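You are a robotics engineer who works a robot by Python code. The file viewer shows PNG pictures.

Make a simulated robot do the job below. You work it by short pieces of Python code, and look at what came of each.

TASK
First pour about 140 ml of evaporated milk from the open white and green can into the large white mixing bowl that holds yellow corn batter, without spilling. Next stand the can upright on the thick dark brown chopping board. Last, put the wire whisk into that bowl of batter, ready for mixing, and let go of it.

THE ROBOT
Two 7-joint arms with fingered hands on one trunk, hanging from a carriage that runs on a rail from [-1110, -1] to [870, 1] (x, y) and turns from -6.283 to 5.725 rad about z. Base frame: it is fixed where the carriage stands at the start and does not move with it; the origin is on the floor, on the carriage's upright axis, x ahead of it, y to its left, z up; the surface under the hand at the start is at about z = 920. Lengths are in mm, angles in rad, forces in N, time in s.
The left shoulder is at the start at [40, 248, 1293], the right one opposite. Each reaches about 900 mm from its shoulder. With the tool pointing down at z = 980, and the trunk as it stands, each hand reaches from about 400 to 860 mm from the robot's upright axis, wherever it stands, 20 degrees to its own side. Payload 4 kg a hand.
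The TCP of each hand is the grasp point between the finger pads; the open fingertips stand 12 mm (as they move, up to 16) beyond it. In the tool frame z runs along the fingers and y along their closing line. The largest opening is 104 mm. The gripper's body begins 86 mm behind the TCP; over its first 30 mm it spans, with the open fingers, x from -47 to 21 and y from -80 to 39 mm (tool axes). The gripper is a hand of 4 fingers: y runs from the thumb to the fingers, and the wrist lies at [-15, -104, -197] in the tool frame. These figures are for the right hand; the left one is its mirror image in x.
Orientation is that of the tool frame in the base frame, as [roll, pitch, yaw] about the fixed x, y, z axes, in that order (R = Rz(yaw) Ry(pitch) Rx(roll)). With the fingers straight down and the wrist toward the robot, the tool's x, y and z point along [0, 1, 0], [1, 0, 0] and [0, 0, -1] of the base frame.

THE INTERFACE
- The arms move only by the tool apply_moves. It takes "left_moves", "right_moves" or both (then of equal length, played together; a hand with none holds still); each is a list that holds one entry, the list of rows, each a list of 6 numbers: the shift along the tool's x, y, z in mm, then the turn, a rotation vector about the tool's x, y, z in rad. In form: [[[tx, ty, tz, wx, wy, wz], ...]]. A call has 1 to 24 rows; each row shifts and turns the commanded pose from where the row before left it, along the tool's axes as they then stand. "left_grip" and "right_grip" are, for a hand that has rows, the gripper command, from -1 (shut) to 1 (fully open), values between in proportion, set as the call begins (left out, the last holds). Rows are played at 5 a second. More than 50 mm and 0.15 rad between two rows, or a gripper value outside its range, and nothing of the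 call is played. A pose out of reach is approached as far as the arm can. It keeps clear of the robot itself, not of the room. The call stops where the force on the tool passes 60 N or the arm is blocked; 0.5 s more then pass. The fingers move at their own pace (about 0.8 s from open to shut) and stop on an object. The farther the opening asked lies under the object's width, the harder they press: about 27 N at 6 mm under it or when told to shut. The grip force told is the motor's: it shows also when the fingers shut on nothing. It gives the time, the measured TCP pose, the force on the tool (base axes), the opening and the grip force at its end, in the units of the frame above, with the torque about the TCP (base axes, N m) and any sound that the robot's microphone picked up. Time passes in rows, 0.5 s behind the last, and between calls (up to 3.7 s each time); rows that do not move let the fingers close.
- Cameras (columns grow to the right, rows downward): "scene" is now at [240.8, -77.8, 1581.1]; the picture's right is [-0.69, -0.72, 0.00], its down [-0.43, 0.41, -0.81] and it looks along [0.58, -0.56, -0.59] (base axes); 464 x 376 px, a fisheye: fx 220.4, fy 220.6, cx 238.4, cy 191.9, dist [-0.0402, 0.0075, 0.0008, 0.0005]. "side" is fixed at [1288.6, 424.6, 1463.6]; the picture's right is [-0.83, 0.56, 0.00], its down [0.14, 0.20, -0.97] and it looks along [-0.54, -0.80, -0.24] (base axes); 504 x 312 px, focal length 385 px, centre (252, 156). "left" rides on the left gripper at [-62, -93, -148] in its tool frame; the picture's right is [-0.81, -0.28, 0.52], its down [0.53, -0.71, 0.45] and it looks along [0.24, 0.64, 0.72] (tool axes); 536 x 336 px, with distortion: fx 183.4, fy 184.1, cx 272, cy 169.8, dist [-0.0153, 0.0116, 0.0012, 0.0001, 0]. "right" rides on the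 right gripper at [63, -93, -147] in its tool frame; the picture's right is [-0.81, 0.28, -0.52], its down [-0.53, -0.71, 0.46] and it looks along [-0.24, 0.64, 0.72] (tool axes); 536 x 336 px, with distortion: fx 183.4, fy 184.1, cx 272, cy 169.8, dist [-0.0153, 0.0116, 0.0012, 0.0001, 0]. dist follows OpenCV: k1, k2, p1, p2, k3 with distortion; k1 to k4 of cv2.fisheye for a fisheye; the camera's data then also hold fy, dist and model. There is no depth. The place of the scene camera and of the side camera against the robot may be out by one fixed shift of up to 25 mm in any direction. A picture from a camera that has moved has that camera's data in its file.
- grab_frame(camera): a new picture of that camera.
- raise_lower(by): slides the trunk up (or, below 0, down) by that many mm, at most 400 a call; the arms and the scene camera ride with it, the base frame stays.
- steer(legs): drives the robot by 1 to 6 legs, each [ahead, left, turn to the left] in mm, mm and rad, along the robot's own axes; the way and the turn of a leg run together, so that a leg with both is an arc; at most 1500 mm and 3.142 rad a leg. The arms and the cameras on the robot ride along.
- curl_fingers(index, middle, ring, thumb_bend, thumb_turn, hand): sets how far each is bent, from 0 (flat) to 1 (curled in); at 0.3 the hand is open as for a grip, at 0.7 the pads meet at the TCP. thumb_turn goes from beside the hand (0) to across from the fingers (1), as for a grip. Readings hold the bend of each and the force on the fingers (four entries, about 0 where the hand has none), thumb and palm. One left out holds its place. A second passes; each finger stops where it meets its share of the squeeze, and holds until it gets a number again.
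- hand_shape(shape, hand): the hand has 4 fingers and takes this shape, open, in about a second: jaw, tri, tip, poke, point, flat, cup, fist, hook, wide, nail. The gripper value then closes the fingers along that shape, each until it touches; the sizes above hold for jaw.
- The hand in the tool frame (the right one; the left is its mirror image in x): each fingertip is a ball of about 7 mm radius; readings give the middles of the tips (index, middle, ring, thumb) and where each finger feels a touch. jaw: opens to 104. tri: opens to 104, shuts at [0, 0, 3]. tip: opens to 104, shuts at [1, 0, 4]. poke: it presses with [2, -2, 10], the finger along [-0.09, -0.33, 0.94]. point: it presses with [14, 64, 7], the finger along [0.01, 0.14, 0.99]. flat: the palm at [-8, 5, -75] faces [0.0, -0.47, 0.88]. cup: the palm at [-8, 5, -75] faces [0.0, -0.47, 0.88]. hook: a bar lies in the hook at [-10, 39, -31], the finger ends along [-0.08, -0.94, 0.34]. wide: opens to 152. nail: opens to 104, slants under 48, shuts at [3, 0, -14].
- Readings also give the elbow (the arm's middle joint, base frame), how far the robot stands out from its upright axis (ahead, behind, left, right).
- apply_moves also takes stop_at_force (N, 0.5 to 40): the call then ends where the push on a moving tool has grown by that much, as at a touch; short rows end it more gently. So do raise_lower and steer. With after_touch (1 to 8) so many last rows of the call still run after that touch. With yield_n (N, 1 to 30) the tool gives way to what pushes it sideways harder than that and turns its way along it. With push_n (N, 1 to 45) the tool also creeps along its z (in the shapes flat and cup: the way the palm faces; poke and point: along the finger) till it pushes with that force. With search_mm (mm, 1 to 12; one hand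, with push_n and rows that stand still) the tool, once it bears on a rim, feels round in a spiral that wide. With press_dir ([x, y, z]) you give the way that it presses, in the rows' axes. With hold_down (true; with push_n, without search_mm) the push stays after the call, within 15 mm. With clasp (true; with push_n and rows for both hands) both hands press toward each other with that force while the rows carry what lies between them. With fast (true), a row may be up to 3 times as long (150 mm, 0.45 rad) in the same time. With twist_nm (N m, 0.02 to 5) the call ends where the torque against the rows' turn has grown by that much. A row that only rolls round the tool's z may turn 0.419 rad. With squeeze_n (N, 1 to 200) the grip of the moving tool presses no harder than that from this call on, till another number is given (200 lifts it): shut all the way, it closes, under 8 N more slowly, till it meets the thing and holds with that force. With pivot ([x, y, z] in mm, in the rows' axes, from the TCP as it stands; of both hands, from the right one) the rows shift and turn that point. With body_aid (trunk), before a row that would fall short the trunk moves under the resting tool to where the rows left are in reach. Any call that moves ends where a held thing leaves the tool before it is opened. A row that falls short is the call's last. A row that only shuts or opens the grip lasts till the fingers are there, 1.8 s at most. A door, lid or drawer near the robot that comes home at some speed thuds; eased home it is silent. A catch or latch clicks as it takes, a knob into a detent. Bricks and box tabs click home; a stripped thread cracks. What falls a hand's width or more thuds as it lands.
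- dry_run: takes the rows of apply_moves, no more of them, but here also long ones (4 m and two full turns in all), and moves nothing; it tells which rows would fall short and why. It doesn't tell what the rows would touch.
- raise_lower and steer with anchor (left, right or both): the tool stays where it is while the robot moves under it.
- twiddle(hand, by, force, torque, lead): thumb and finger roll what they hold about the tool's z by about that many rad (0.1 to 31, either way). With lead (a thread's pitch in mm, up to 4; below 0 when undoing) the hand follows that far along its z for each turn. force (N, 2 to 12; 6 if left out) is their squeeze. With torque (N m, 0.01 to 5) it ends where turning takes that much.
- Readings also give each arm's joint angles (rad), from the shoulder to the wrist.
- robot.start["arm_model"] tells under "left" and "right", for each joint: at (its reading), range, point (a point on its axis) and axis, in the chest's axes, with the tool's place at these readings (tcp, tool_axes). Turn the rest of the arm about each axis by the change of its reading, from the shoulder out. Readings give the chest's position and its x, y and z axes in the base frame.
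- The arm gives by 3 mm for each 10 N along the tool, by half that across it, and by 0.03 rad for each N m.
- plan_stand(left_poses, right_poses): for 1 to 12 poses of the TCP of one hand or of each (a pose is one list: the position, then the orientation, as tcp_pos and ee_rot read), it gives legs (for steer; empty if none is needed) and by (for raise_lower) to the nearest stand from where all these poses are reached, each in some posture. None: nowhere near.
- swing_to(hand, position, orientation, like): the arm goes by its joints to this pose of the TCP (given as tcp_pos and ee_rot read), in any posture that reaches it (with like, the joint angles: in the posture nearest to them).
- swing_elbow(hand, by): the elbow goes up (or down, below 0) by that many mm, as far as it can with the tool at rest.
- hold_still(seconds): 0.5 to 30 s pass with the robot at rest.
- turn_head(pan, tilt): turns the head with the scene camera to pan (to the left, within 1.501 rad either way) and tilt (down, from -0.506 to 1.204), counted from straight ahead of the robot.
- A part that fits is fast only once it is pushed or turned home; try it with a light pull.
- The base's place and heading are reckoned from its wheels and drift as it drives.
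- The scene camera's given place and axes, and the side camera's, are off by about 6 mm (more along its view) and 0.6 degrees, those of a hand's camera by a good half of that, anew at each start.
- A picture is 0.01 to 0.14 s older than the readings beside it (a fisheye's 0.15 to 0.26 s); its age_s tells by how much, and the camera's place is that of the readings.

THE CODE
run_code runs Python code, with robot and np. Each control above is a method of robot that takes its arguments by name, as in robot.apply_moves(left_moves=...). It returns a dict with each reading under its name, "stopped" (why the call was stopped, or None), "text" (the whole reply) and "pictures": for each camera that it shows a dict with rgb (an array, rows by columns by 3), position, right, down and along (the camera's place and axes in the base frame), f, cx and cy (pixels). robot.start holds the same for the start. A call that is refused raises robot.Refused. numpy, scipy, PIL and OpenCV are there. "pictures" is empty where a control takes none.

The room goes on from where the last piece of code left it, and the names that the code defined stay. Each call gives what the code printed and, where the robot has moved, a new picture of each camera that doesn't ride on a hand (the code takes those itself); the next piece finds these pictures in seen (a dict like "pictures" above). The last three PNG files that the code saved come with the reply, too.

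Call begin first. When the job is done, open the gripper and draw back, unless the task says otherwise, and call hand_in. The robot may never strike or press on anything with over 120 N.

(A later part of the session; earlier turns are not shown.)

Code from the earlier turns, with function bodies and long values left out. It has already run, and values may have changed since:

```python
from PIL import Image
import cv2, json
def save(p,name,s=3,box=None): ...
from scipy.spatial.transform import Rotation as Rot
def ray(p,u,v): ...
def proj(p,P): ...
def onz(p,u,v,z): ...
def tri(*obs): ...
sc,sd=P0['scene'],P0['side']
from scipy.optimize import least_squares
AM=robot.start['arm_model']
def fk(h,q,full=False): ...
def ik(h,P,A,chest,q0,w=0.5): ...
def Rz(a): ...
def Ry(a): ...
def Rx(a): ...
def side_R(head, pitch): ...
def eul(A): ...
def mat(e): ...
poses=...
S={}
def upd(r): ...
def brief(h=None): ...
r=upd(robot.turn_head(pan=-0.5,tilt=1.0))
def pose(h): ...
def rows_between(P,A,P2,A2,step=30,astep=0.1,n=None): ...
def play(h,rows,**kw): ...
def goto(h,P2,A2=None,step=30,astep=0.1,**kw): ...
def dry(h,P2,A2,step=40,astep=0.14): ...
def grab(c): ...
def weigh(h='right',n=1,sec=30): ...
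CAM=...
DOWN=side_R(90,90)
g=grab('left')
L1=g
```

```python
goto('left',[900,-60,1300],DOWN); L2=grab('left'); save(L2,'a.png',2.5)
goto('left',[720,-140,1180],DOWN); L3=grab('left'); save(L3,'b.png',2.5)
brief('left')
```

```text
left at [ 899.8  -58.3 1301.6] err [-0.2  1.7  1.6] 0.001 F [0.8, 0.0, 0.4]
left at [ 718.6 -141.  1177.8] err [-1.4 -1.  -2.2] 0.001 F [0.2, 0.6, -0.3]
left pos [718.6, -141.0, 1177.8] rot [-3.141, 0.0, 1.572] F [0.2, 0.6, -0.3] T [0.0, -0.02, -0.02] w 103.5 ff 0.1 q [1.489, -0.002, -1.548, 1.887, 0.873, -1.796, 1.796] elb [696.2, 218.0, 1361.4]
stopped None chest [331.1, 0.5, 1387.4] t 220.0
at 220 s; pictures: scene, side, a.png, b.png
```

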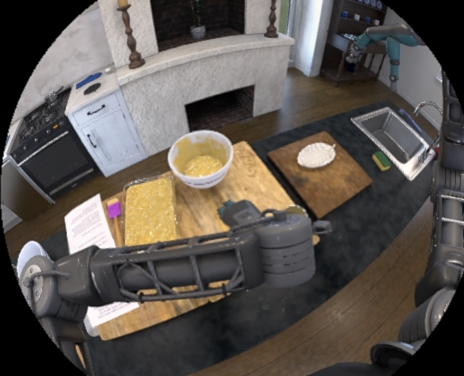

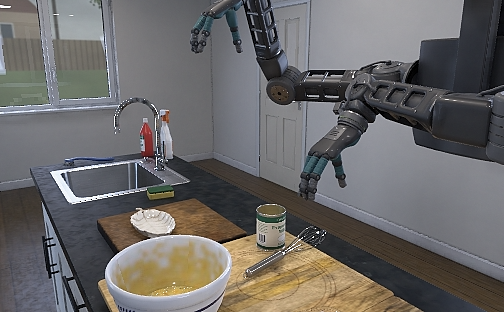

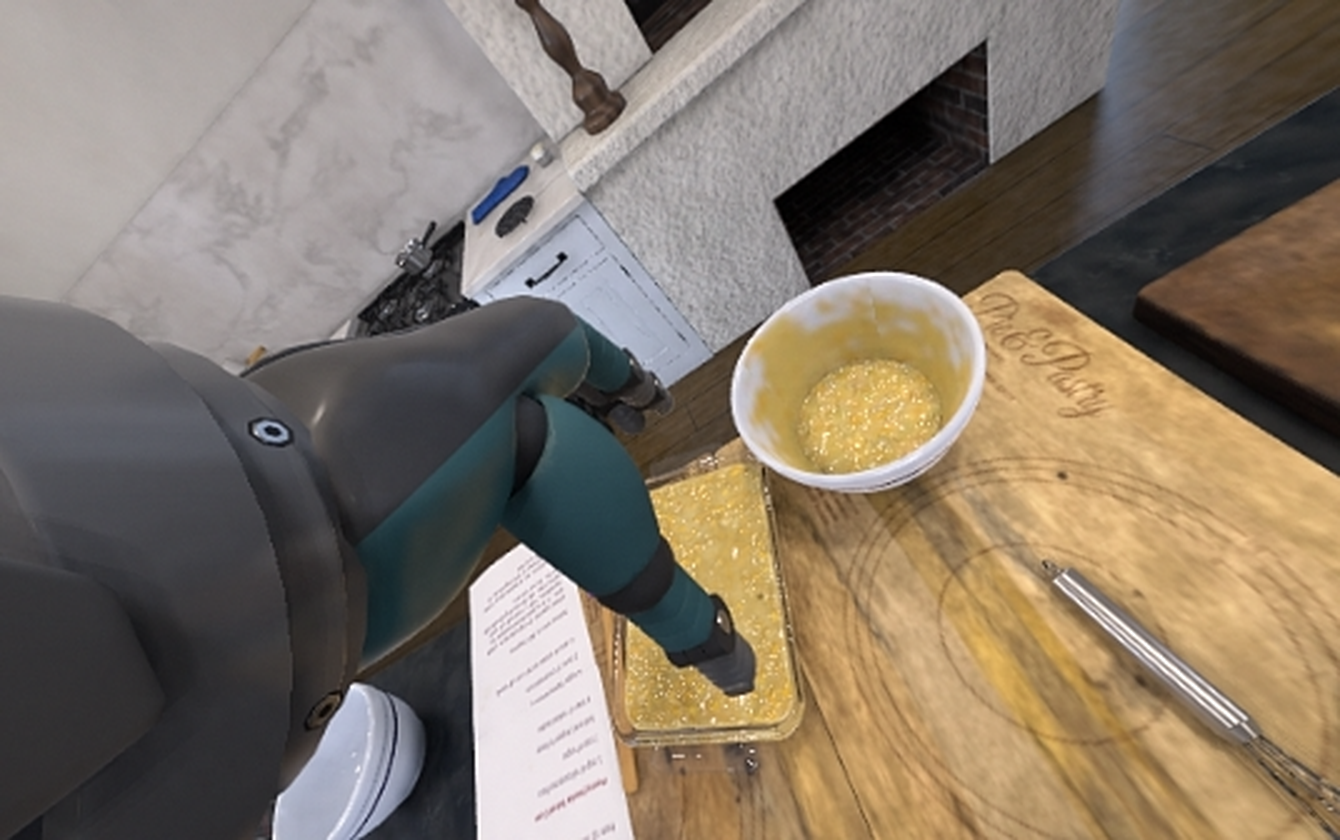

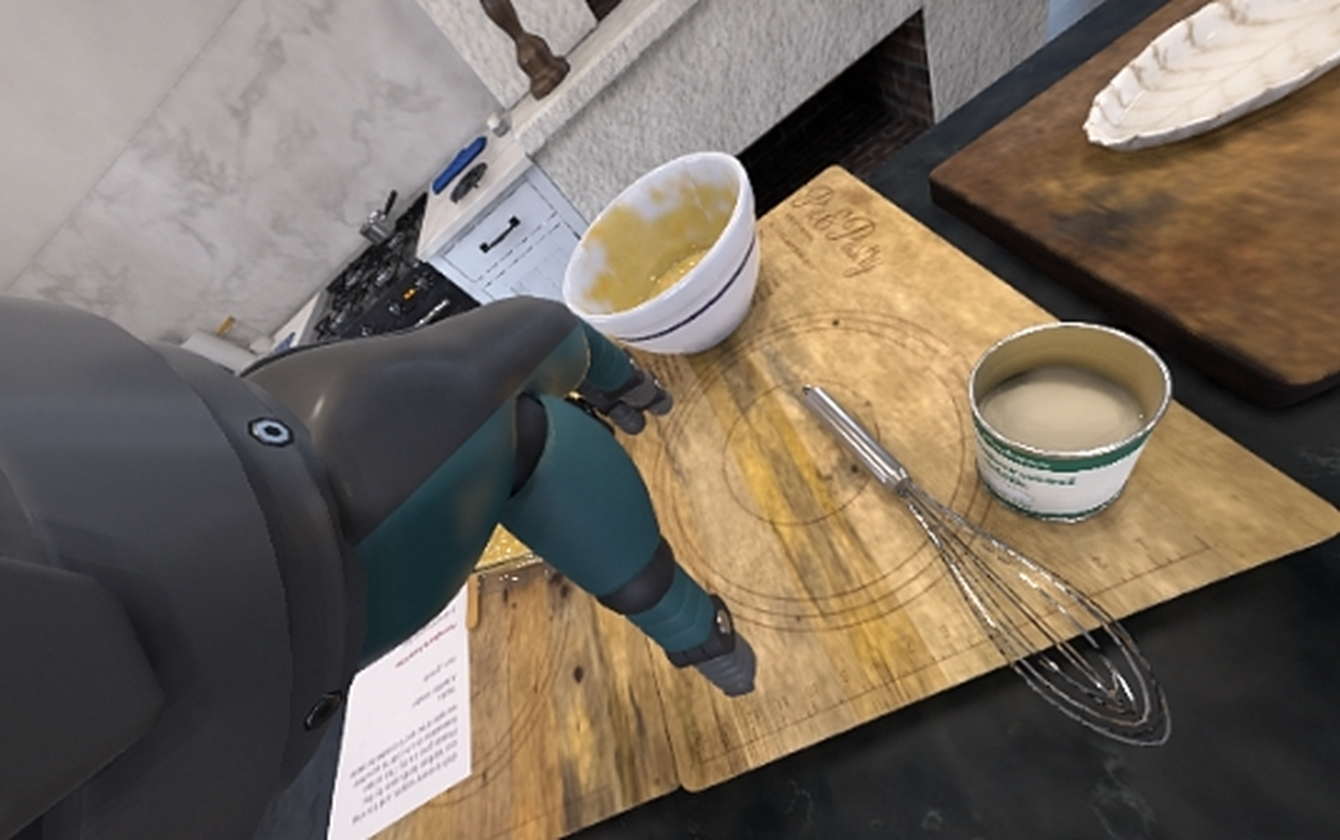

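```python
goto('left',[760,-270,1200],DOWN); L4=grab('left'); 
goto('left',[800,-200,1200],Rz(-40)@DOWN); L5=grab('left')
save(L4,'a.png',2.5);save(L5,'b.png',2.5)
brief('left')
```

```text
left at [ 758.9 -269.7 1201.7] err [-1.1  0.3  1.7] 0.003 F [-0.3, -0.1, -0.2]
left at [ 800.5 -200.6 1199.4] err [ 0.5 -0.6 -0.6] 0.009 F [-0.2, -0.5, 0.1]
left pos [800.5, -200.6, 1199.4] rot [3.137, -0.004, 0.866] F [-0.2, -0.5, 0.1] T [-0.01, 0.0, 0.0] w 103.5 ff 0.0 q [1.541, 0.037, -1.524, 1.599, 1.03, -1.206, 0.939] elb [695.6, 227.1, 1380.1]
stopped None chest [329.9, 0.1, 1389.0] t 223.5
at 223 s; pictures: scene, side, a.png, b.png
```

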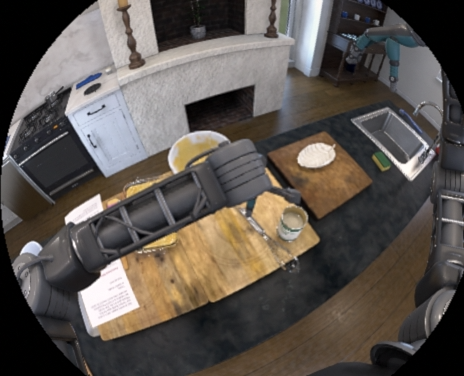

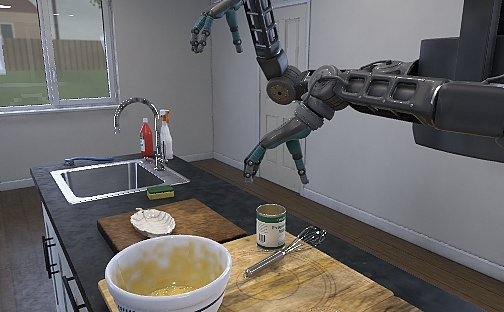

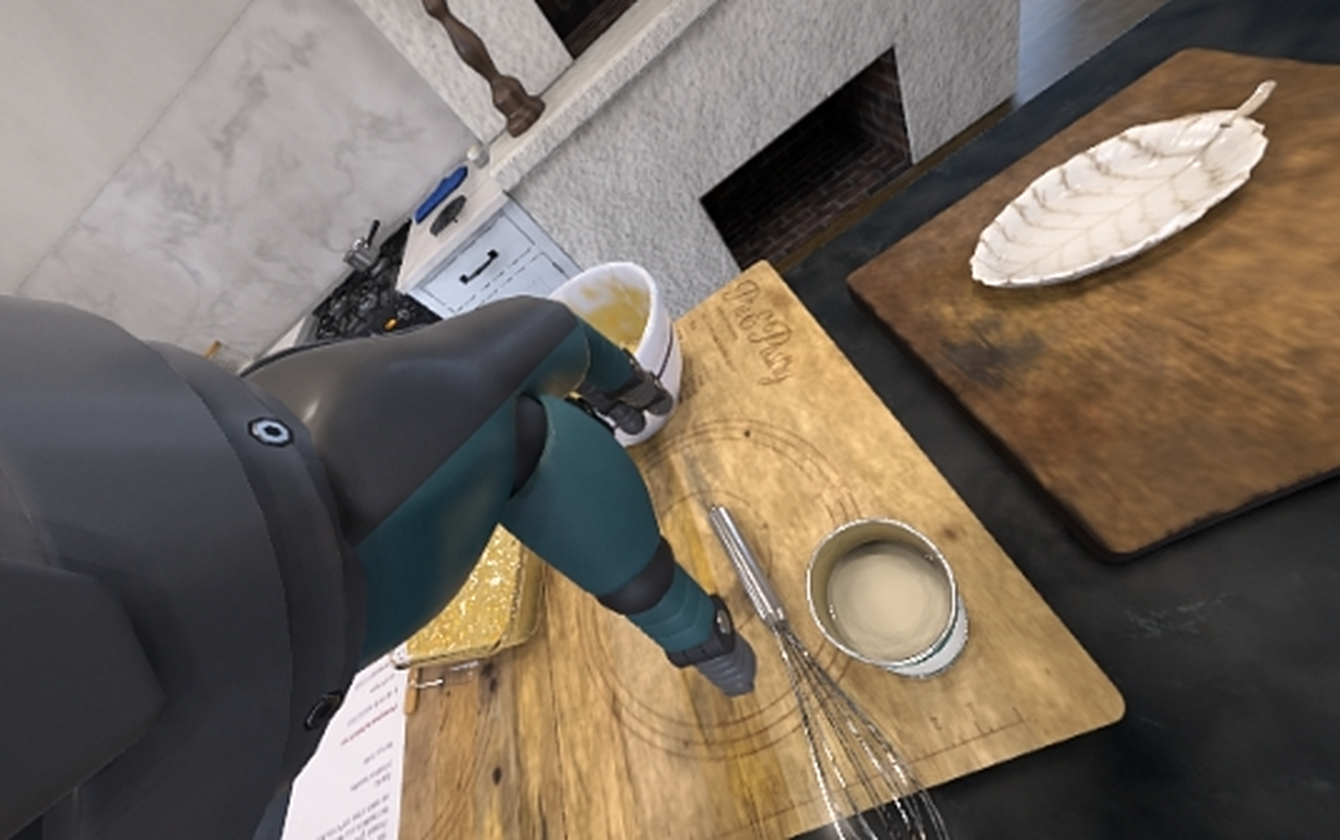

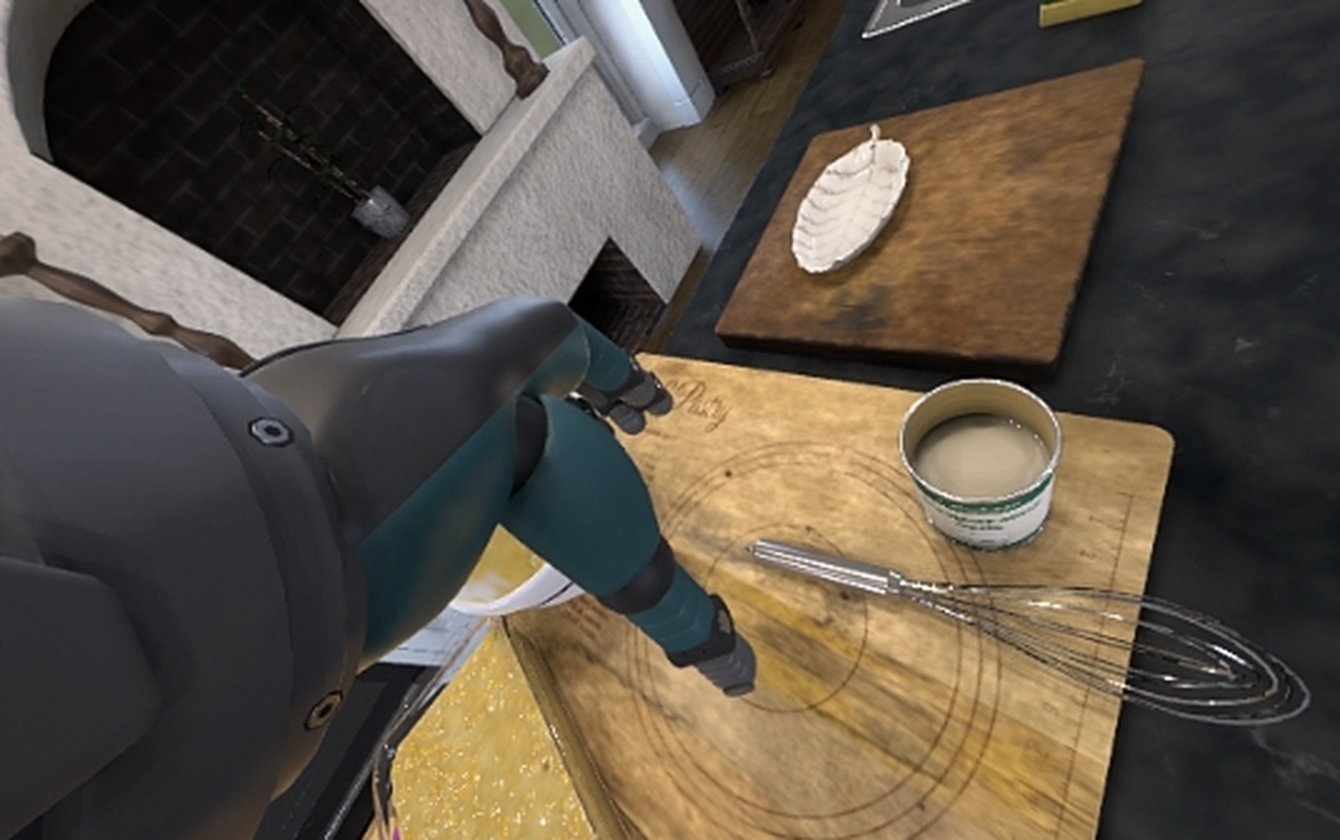

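```python
def px(pts,s=2.5,off=(0,0)): return [((u+.5)/s-.5+off[0],(v+.5)/s-.5+off[1]) for u,v in pts]
def fitcirc(obs,x0):
    def f(x):
        res=[]
        for p,pts in obs:
            for u,v in pts:
                q=onz(p,u,v,x[2]); res.append(np.hypot(q[0]-x[0],q[1]-x[1])-x[3])
        return res
    r=least_squares(f,x0); return r.x,np.std(r.fun)
can,e=fitcirc([(L3,px([(972,390),(1070,323),(1170,385),(1060,455),(1000,345),(1140,343),(1140,434),(995,437)])),
 (L4,px([(808,585),(875,519),(957,600),(890,665),(828,536),(935,545),(940,645),(830,640)])),
 (L5,px([(901,440),(980,380),(1061,440),(980,502),(925,396),(1040,398),(1040,481),(920,482)]))],[733,-312,1060,38])
print('can',can,e)
bowl,e=fitcirc([(L1,px([(890,495),(990,418),(1107,515),(1005,593)])),(L2,px([(731,395),(880,271),(986,350),(780,300)])),(L3,px([(563,290),(715,152),(630,183)]))],[1060,-165,1090,105])
print('bowl',bowl,e)
def T(*a): return tri(*[(p,*px([uv])[0]) for p,uv in a])
print('knot',T((L1,(1155,581)),(L2,(1061,475)),(L3,(836,323)),(L4,(747,434)),(L5,(728,473))))
print('handle end',T((L1,(1163,662)),(L2,(1063,577)),(L3,(814,394)),(L4,(718,511)),(L5,(757,550))))
print('handle neck',T((L1,(1315,788)),(L2,(1245,732)),(L3,(900,482)),(L4,(774,618)),(L5,(895,583))))
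print('whisk tip',T((L3,(1163,740)),(L5,(1308,700))))
print('dark near',T((L3,(1290,387)),(L4,(1118,552)),(L5,(1056,362))))
print('dark far',T((L2,(1137,294)),(L3,(930,177)),(L4,(848,279)),(L5,(716,330))))
print('dark far2',T((L4,(1192,48)),(L5,(815,135))))
print('leaf near',T((L3,(1090,140)),(L4,(975,277)),(L5,(810,271))))
def circ(c,z=None,r=None,n=72):
    a=np.linspace(0,2*np.pi,n); r=c[3] if r is None else r; z=c[2] if z is None else z
    return np.c_[c[0]+r*np.cos(a),c[1]+r*np.sin(a),np.full(n,z)]
def overlay(p,sets,box=None,s=6):
    if box is None: box=(0,0,p['rgb'].shape[1],p['rgb'].shape[0])
    im=np.array(Image.fromarray(p['rgb']).crop(box).resize((int((box[2]-box[0])*s),int((box[3]-box[1])*s)),Image.LANCZOS))
    cols=[(255,0,0),(0,255,255),(0,0,255),(255,0,255),(0,255,0),(255,255,0)]
    for i,P in enumerate(sets):
        for u,v in proj(p,P):
            if abs(u)<5000 and abs(v)<5000: cv2.circle(im,(int(round((u+.5-box[0])*s-.5)),int(round((v+.5-box[1])*s-.5))),1 if len(P)>8 else 3,cols[i%6],-1)
    return im
sets=[circ(can),circ(can,can[2]-35,can[3]-1),circ(can,can[2]-100)]
Image.fromarray(np.hstack([overlay(L3,sets,(380,115,480,220),5),overlay(L4,sets,(305,185,405,290),5),overlay(L5,sets,(345,130,445,235),5)])).save('a.png')
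```

```text
can [ 733.813 -310.995 1076.161   37.41 ] 0.9007036809355277
bowl [1069.657 -164.137 1102.295  109.274] 2.8618827104986475
knot (array([ 938.725, -269.157,  976.023]), [1.0, 2.1, 1.0, 0.6, 3.0])
handle end (array([ 870.481, -213.3  ,  990.033]), [2.5, 2.0, 1.0, 2.2, 1.6])
handle neck (array([ 763.126, -228.517,  999.269]), [2.0, 1.6, 1.9, 1.8, 2.6])
whisk tip (array([ 600.08 , -251.54 , 1007.474]), [0.4, 0.4])
dark near (array([ 719.048, -444.289,  952.338]), [3.0, 1.6, 2.9])
dark far (array([1067.267, -448.407,  947.706]), [3.2, 2.1, 0.9, 5.1])
dark far2 (array([1058.499, -791.433,  957.727]), [2.8, 2.8])
leaf near (array([ 945.411, -512.553,  985.108]), [1.8, 0.7, 2.5])
at 223 s; pictures: a.png
```

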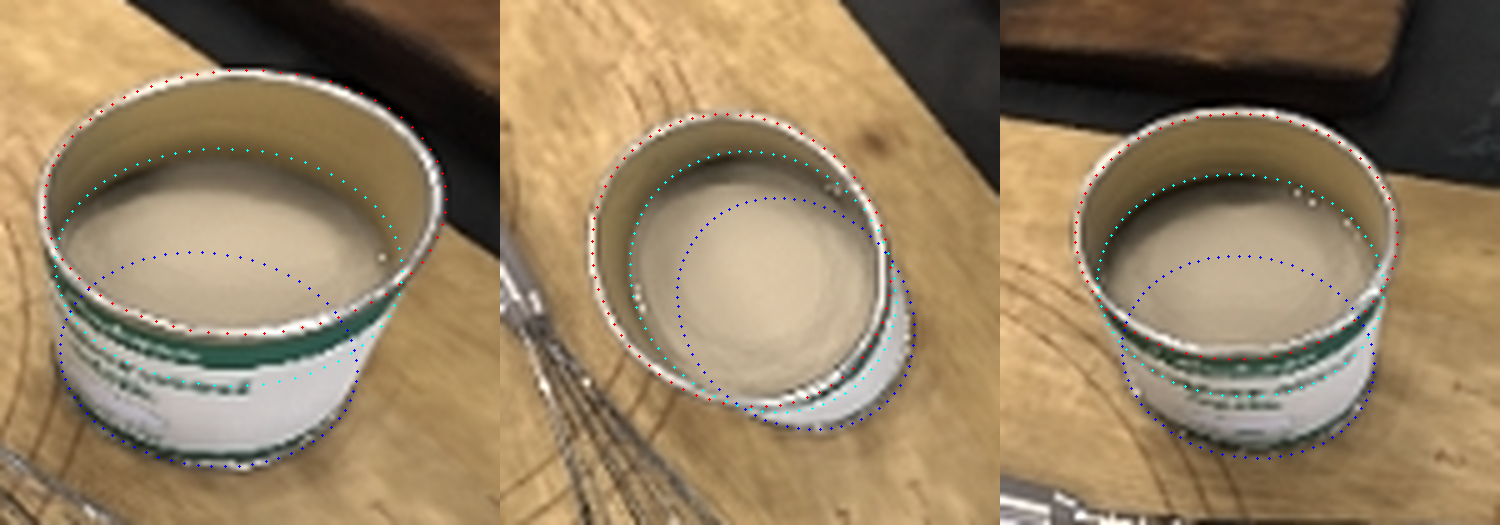

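```python
goto('left',[900,-60,1290],Rz(-40)@DOWN)
goto('left',[1000,60,1260],Rz(-45)@DOWN); upd(robot.hold_still(seconds=0.5)); L6=grab('left')
Image.fromarray(overlay(L6,[circ(bowl)],None,2.5)).save('a.png')
Image.fromarray(np.hstack([overlay(L1,[circ(bowl)],(345,150,455,260),5),overlay(L2,[circ(bowl)],(285,100,400,210),5),overlay(L3,[circ(bowl)],(215,50,315,160),5)])).save('b.png')
AG=side_R(78,15); PG=np.array([734,-311,1031.])+6*AG[:,2]*[1,1,0]
PRE=PG-110*AG[:,2]
print(PG,PRE)
dry('right',PRE+[0,0,120],AG)
q=S['right_joint angles'];ch=np.array(S['chest position'])
for p in [PRE+[0,0,120],PRE,PG]:
    q,e=ik('right',p,AG,ch,q);print(q,e,fk('right',q,True)[2][[3,5]]+ch)
```

```text
left at [ 899.5  -59.9 1289.6] err [-0.5  0.1 -0.4] 0.005 F [0.5, 0.2, 0.4]
left at [1001.6   59.9 1260.2] err [ 1.6 -0.1  0.2] 0.004 F [0.3, -0.4, 0.7]
[ 735.205 -305.331 1031.   ] [ 713.114 -409.261 1059.47 ]
every row is in reach
right fingertips at the last pose, as now bent (base frame): [[771.0, -416.0, 1185.0], [771.0, -420.0, 1168.0], [769.0, -428.0, 1153.0], [656.0, -394.0, 1179.0]]
[ 0.128  0.059  1.062  1.986  1.408 -1.879  0.332] 0.0025084654827772055 [[ 425.821 -293.195 1065.628]
 [ 570.47  -577.745 1216.05 ]]
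[ 0.045 -0.009  1.057  1.747  1.354 -1.796 -0.01 ] 0.0006520899680732852 [[ 399.282 -271.322 1059.707]
 [ 570.465 -577.746 1096.035]]
[-0.011 -0.257  0.922  1.884  1.225 -1.671 -0.08 ] 0.0006224242914644069 [[ 384.705 -188.69  1063.14 ]
 [ 592.556 -473.817 1067.561]]
at 227 s; pictures: scene, side, a.png, b.png
```

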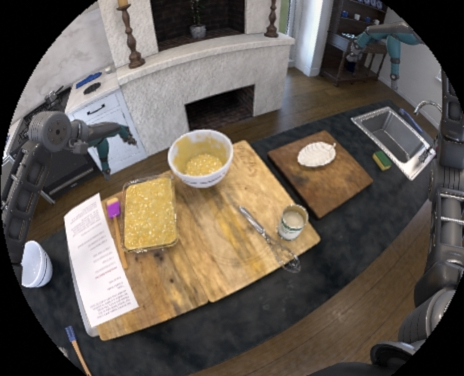

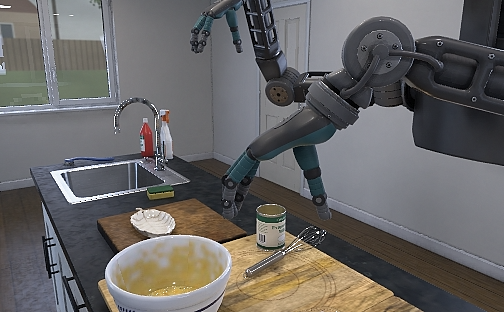

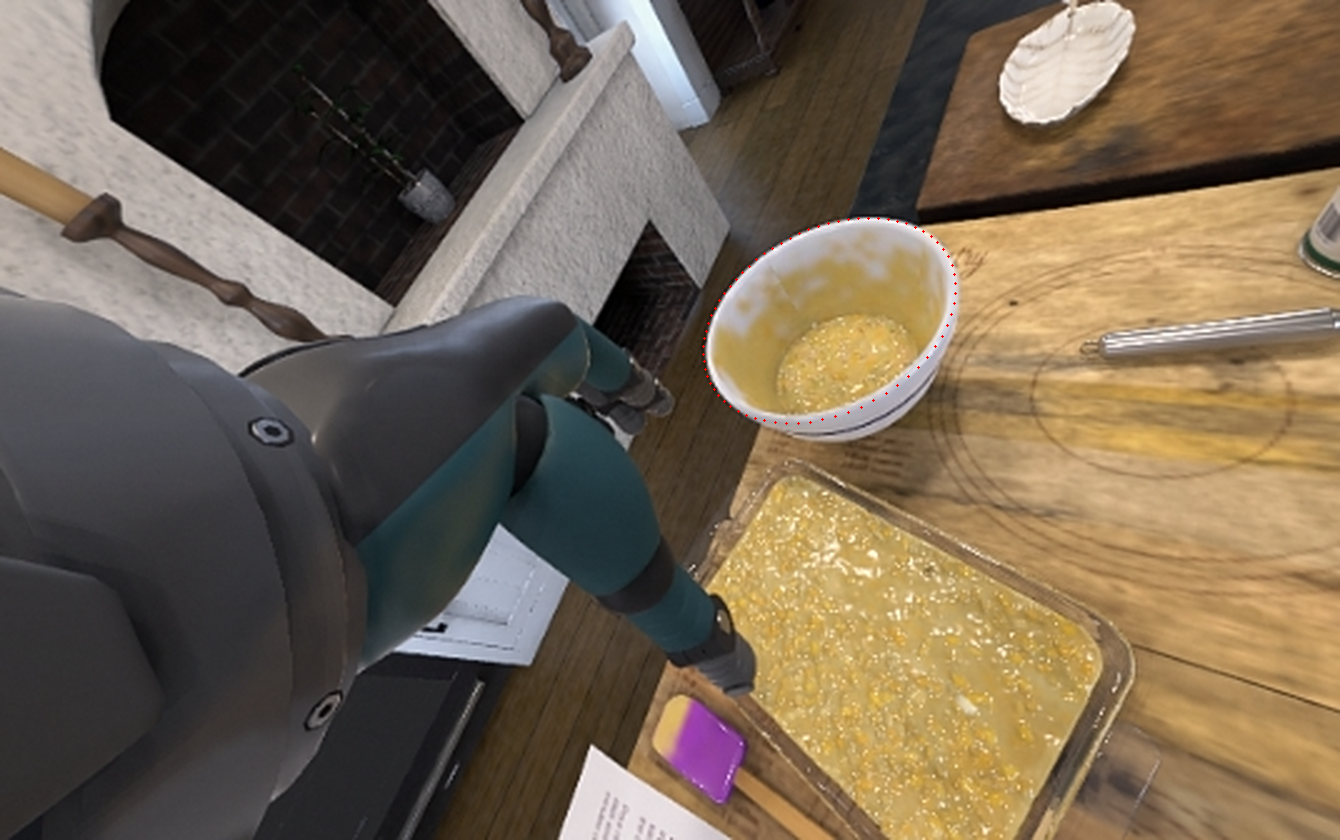

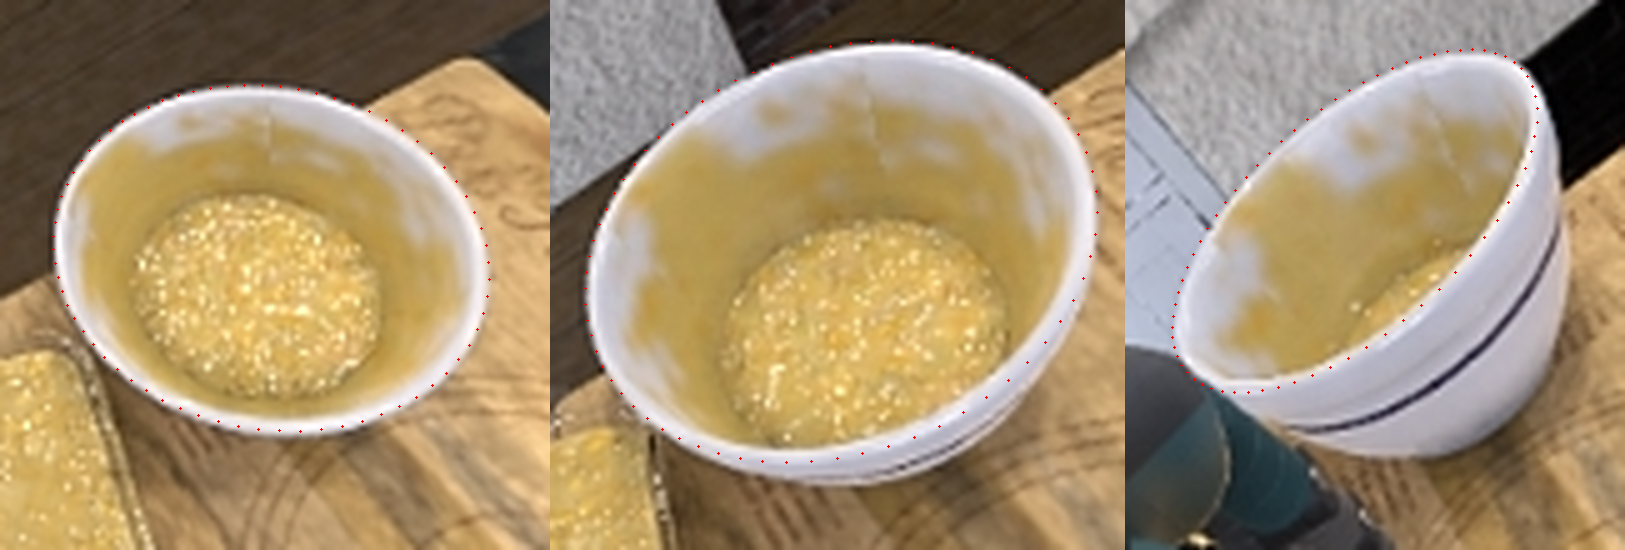

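```python
bat,e=fitcirc([(L1,px([(133,285),(250,193),(381,300),(275,398)],5,(345,150))),(L2,px([(725-550,350),(880-550,218),(1008-550,320),(770-550,255)],5,(285,100))),(L6,px([(778,380),(865,315),(912,345),(810,328)]))],[1069,-164,1010,70]);print('batter',bat,e)
goto('right',PRE+[0,-10,130],AG); brief('right')
```

```text
batter [1069.456 -164.555 1009.321   70.223] 1.4665148148921048
right at [ 714.4 -419.2 1189.7] err [1.286 0.061 0.23 ] 0.003 F [-0.4, -0.1, 0.4]
right pos [714.4, -419.2, 1189.7] rot [3.14, -1.312, 1.364] F [-0.4, -0.1, 0.4] T [-0.01, 0.03, 0.0] w 103.7 ff 0.1 q [-0.08, 0.229, 0.949, 1.977, 1.607, -1.644, 0.374] elb [360.6, -347.7, 1072.1]
stopped None chest [329.9, 0.8, 1383.6] t 230.7
at 231 s; pictures: scene, side
```

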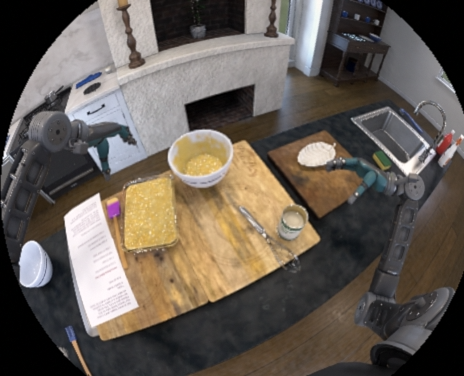

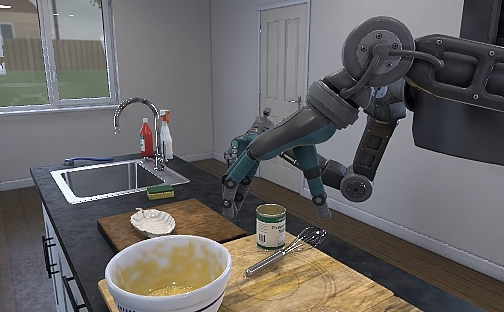

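```python
goto('left',[1000,110,1290],Rz(-45)@DOWN)
E0=weigh('right',3)
goto('right',PRE,AG,step=20); upd(robot.hold_still(seconds=0.5)); brief('right')
R1=grab('right')
Image.fromarray(overlay(R1,[circ(can),circ(can,976)],None,2.5)).save('a.png')
save(grab('side'),'b.png',5,(180,120,400,300))
save(grab('scene'),'c.png',5,(230,140,430,320))
```

```text
left at [1000.4  109.5 1291. ] err [ 0.4 -0.5  1. ] 0.004 F [-0.5, -0.5, -0.2]
Fz [-0.01 -0.02  0.  ] mean [-0.01  -0.023 -0.01 ]
right at [ 713.1 -408.8 1058.7] err [-0.014  0.461 -0.77 ] 0.003 F [-0.2, -0.3, 0.1]
right pos [713.2, -408.9, 1058.9] rot [-3.136, -1.312, 1.357] F [-0.5, 0.0, 0.5] T [0.0, -0.02, 0.01] w 103.7 ff 0.0 q [-0.257, 0.215, 0.798, 1.754, 1.677, -1.449, 0.016] elb [312.6, -339.1, 1075.2]
stopped None chest [329.8, 1.0, 1382.9] t 323.8
at 324 s; pictures: scene, side, a.png, b.png, c.png
```

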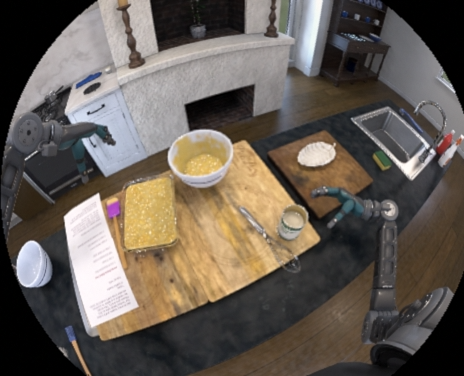

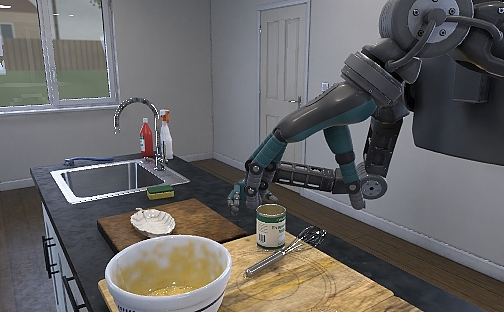

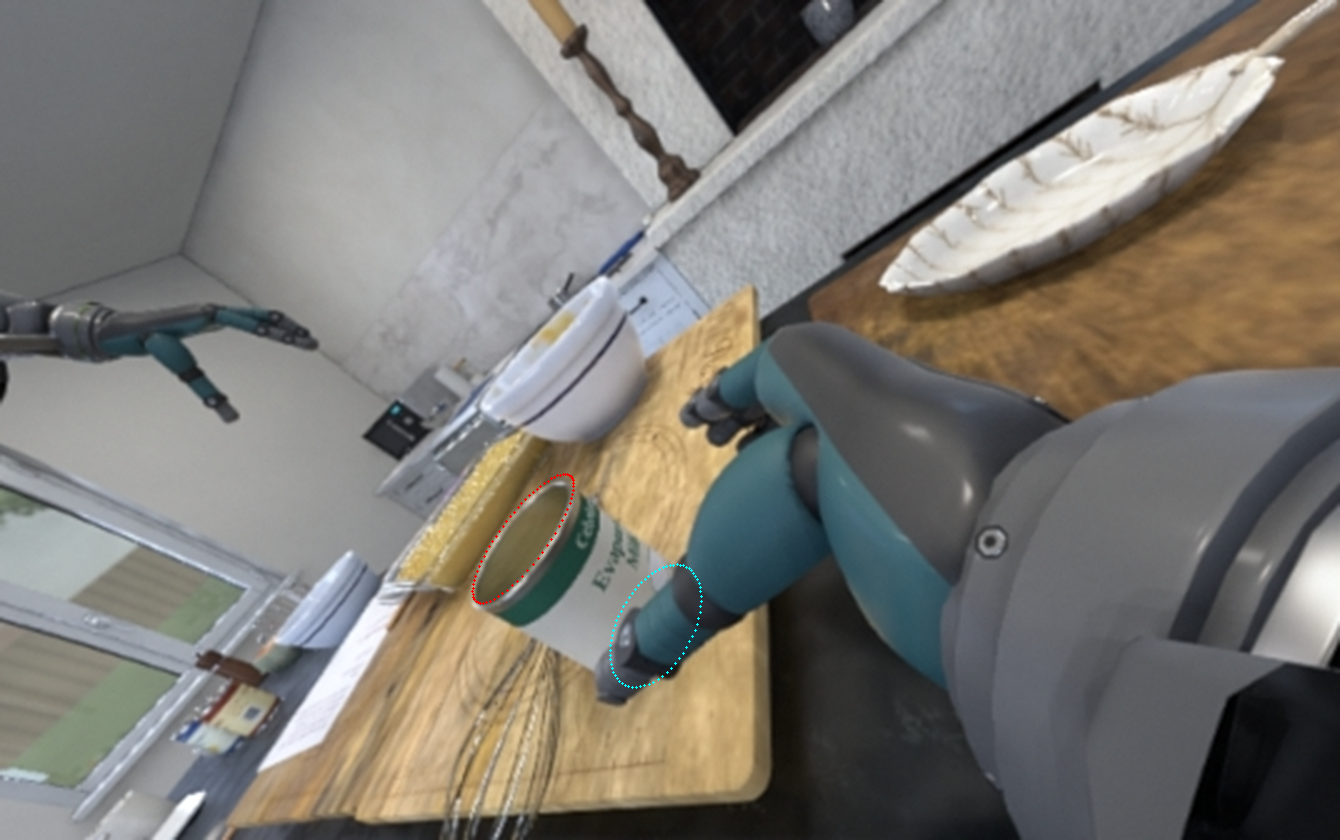

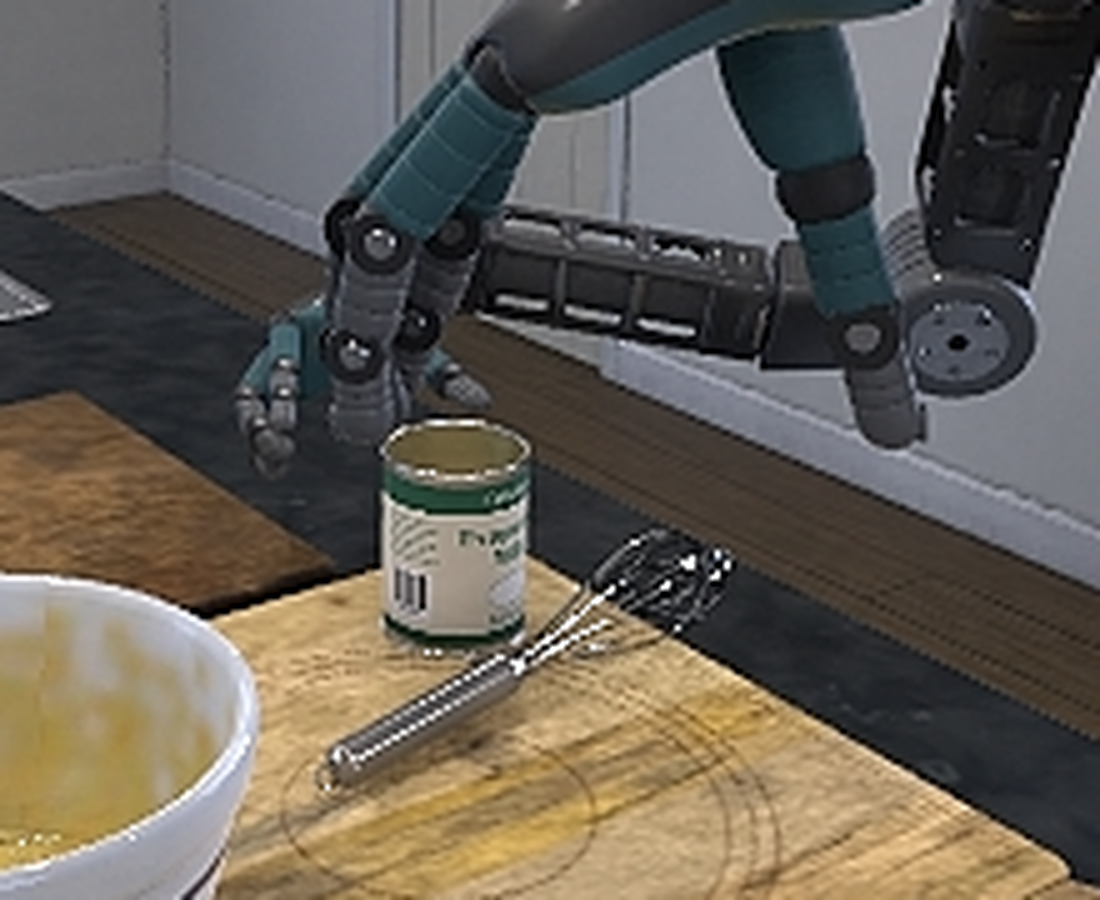

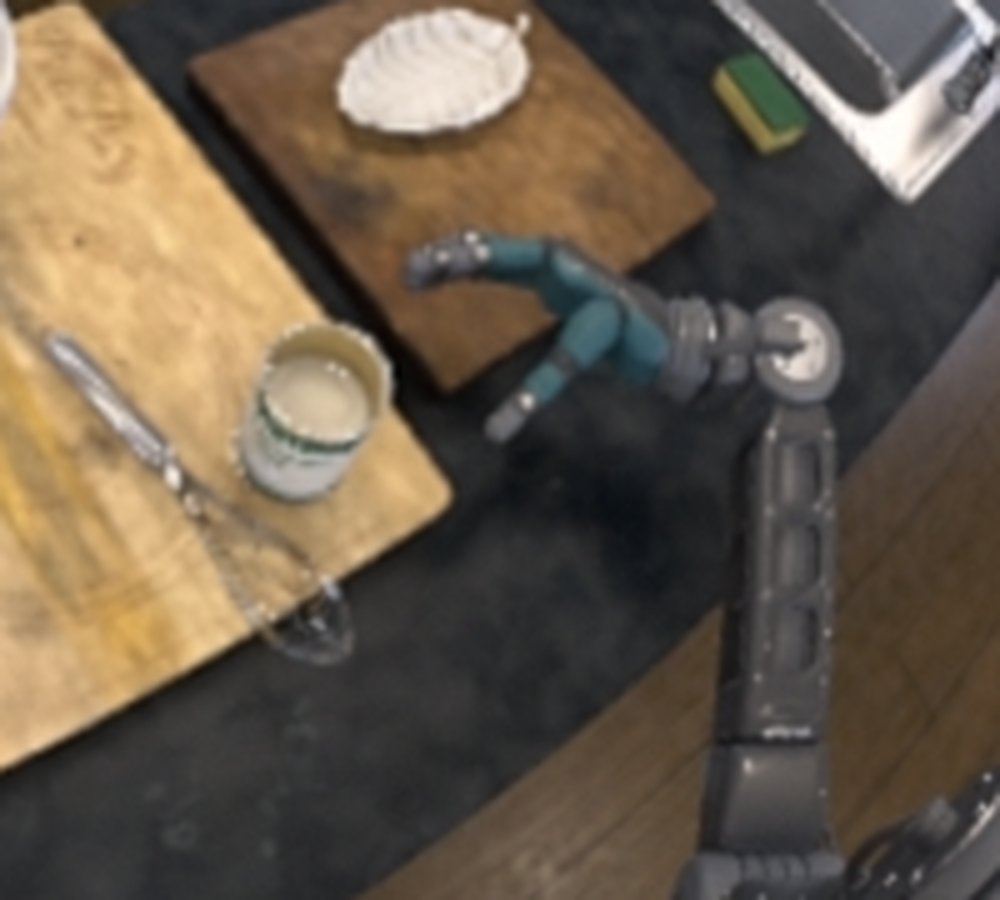

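```python
PG=PG+[0,0,-2]
goto('right',PG,AG,step=10,stop_at_force=5); upd(robot.hold_still(seconds=0.5)); brief('right'); print(S['right_finger forces'])
R2=grab('right')
Image.fromarray(overlay(R2,[circ(can),circ(can,976)],None,2.5)).save('a.png')
save(grab('side'),'b.png',6,(200,150,360,290))
save(grab('scene'),'c.png',7,(240,170,380,290))
```

```text
right at [ 735.1 -306.  1030.9] err [-0.105 -0.669  1.9  ] 0.007 F [-0.4, -0.6, -0.2]
right pos [735.3, -306.0, 1031.1] rot [3.115, -1.309, 1.384] F [0.1, -1.6, 0.4] T [0.02, -0.01, -0.05] w 101.5 ff 0.1 q [-0.422, 0.232, 0.482, 1.887, 1.712, -1.077, -0.026] elb [267.7, -339.0, 1088.5]
stopped None chest [330.5, -0.3, 1382.6] t 329.4
[1.1, 0.0, 0.1, 0.1, 0.0, 0.0]
at 330 s; pictures: scene, side, a.png, b.png, c.png
```

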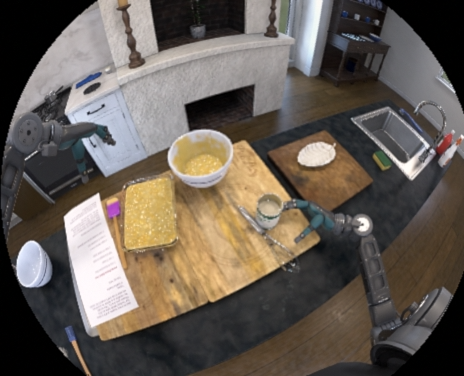

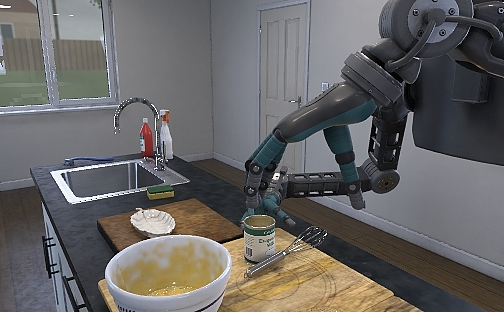

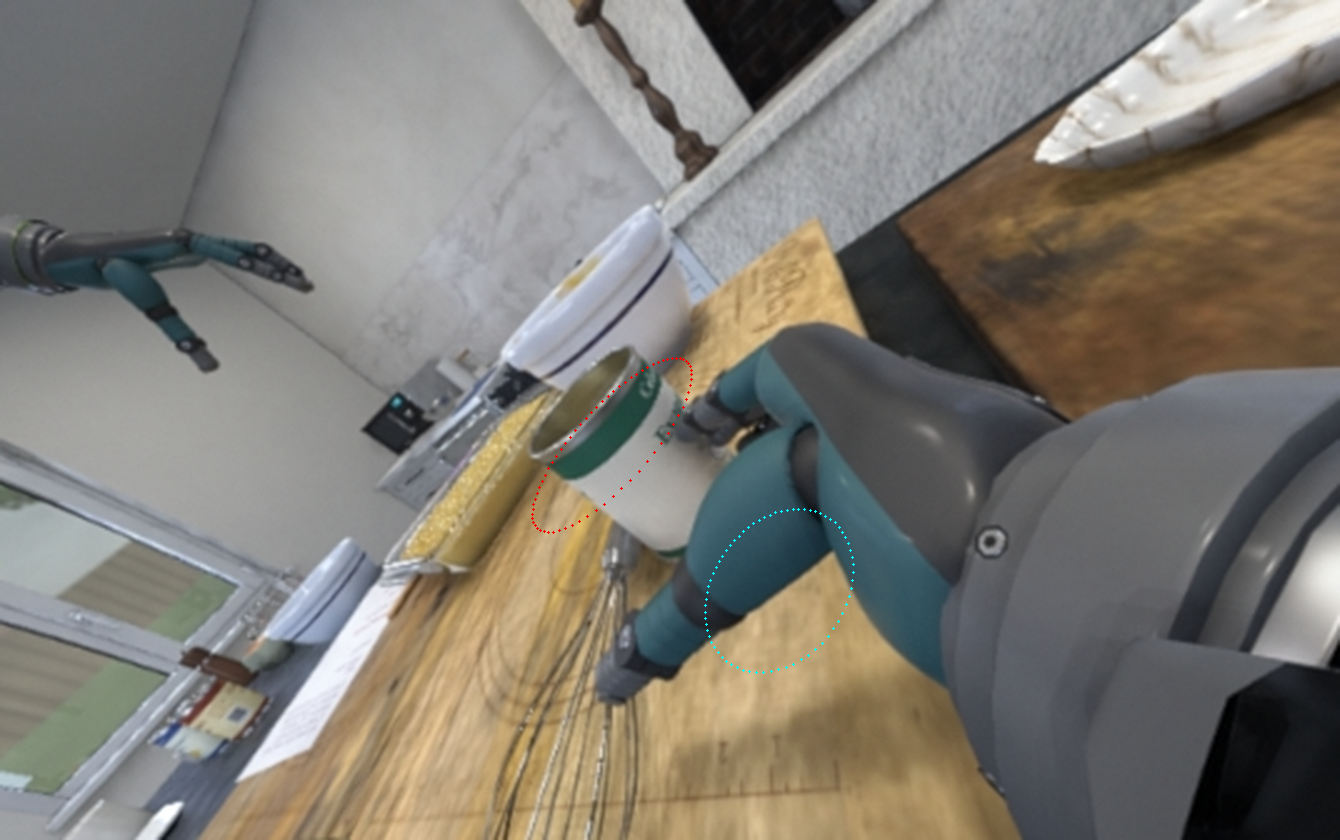

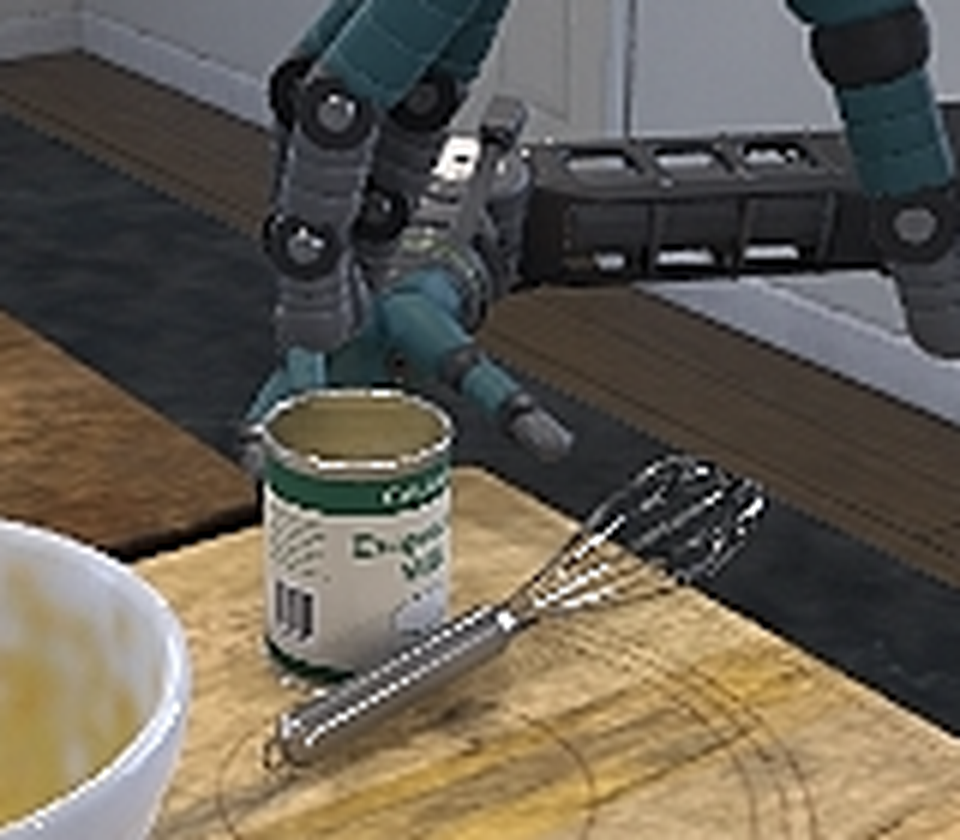

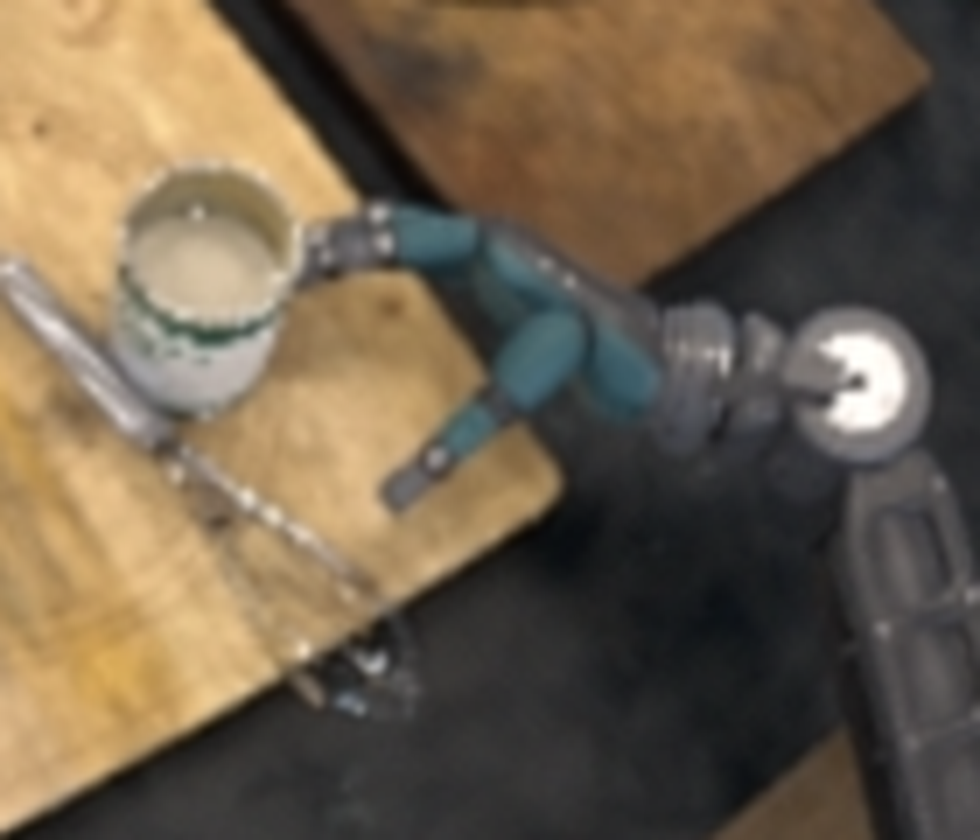

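```python
scn=grab('scene'); sdn=grab('side')
c2,e=fitcirc([(R2,px([(531,452),(630,346),(600,417),(575,385),(643,362),(560,452)]))],[780,-265,1074,37.4]);print(c2,e)
o=onz(scn,*px([(212,245)],7,(240,170))[0],1076+10);print('scene new',o)
print('scene old',onz(scn,*px([(325,375)],5,(230,140))[0],1076+10))
print('side new',onz(sdn,*px([(357,430)],6,(200,150))[0],1086),'old',onz(sd,814/3,630/3,1086))
print(tri((scn,*px([(212,245)],7,(240,170))[0]),(sdn,*px([(357,430)],6,(200,150))[0])))
print(tri((scn,*px([(325,375)],5,(230,140))[0]),(sd,814/3-.5,630/3-.5)))
P,A=pose('right'); tips=np.array(S['right_fingertips'])@A.T+P; print(tips); print(S['text'])
Image.fromarray(overlay(scn,[circ(can),tips],(240,170,380,290),7)).save('a.png')
Image.fromarray(overlay(R2,[circ(c2),tips],(180,110,380,300),5)).save('b.png')
```

```text
[ 617.901 -408.699 1128.5      0.   ] 9.73690099245292e-06
scene new [ 794.355 -268.292 1086.   ]
scene old [ 731.673 -313.453 1086.   ]
side new [ 795.58  -275.496 1086.   ] old [ 728.771 -315.815 1086.   ]
(array([ 796.299, -270.53 , 1086.33 ]), [2.7, 2.7])
(array([ 731.558, -313.056, 1088.414]), [0.9, 0.9])
[[ 786.493 -311.848 1034.958]
 [ 793.094 -317.77  1020.142]
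 [ 791.589 -326.241 1003.502]
 [ 678.072 -292.007 1029.746]]
clock: 329.4
left_tcp_pos: [1000.7, 109.6, 1290.8]
left_ee_rot: [3.139, 0.0, 0.785]
left_ft_force: [0.0, -0.4, 0.0]
left_mean force: [-0.09, 0.17, -0.05]
left_ft_torque: [-0.02, -0.01, 0.01]
left_width: 103.5
left_finger_force: 0.1
left_shape: jaw
left_bend: [0.3, 0.3, 0.3, 0.3, 0.97]
left_finger forces: [0.0, 0.0, 0.0, 0.1, 0.0, 0.0]
left_fingertips: [[-5.3, 58.2, 3.5], [11.3, 59.0, 3.8], [26.6, 59.8, 0.2], [0.1, -58.4, 1.5]]
left_joint angles: [1.574, 0.555, -1.278, 1.286, 1.532, -1.208, -0.07]
left_elbow: [660.2, 394.9, 1393.6]
right_tcp_pos: [735.3, -306.0, 1031.1]
right_ee_rot: [3.115, -1.309, 1.384]
right_ft_force: [0.1, -1.6, 0.4]
right_mean force: [-0.07, -1.09, -0.44]
right_ft_torque: [0.02, -0.01, -0.05]
right_width: 101.5
right_finger_force: 0.1
right_shape: jaw
right_bend: [0.35, 0.3, 0.3, 0.3, 0.97]
right_finger forces: [1.1, 0.0, 0.1, 0.1, 0.0, 0.0]
right_fingertips: [[4.7, 51.3, 4.0], [-10.8, 58.9, 3.6], [-29.1, 59.1, -0.4], [-0.5, -58.9, 1.8]]
right_touch: [[7.5, 53.7, 10.8], -, -, -]
right_joint angles: [-0.422, 0.232, 0.482, 1.887, 1.712, -1.077, -0.026]
right_elbow: [267.7, -339.0, 1088.5]
trunk travel left (down, up): [-505.0, 258.0]
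robot x, y, heading: [332.5, -1.8, -0.001]
stands out: [744.0, 133.0, 473.0, 534.0]
chest position: [330.5, -0.3, 1382.6]
chest axes: [[1.0, 0.0, 0.0], [0.0, 1.0, -0.0002], [0.0, 0.0002, 1.0]]
head pan, tilt: [-0.497, 1.0]
at 330 s; pictures: a.png, b.png
```

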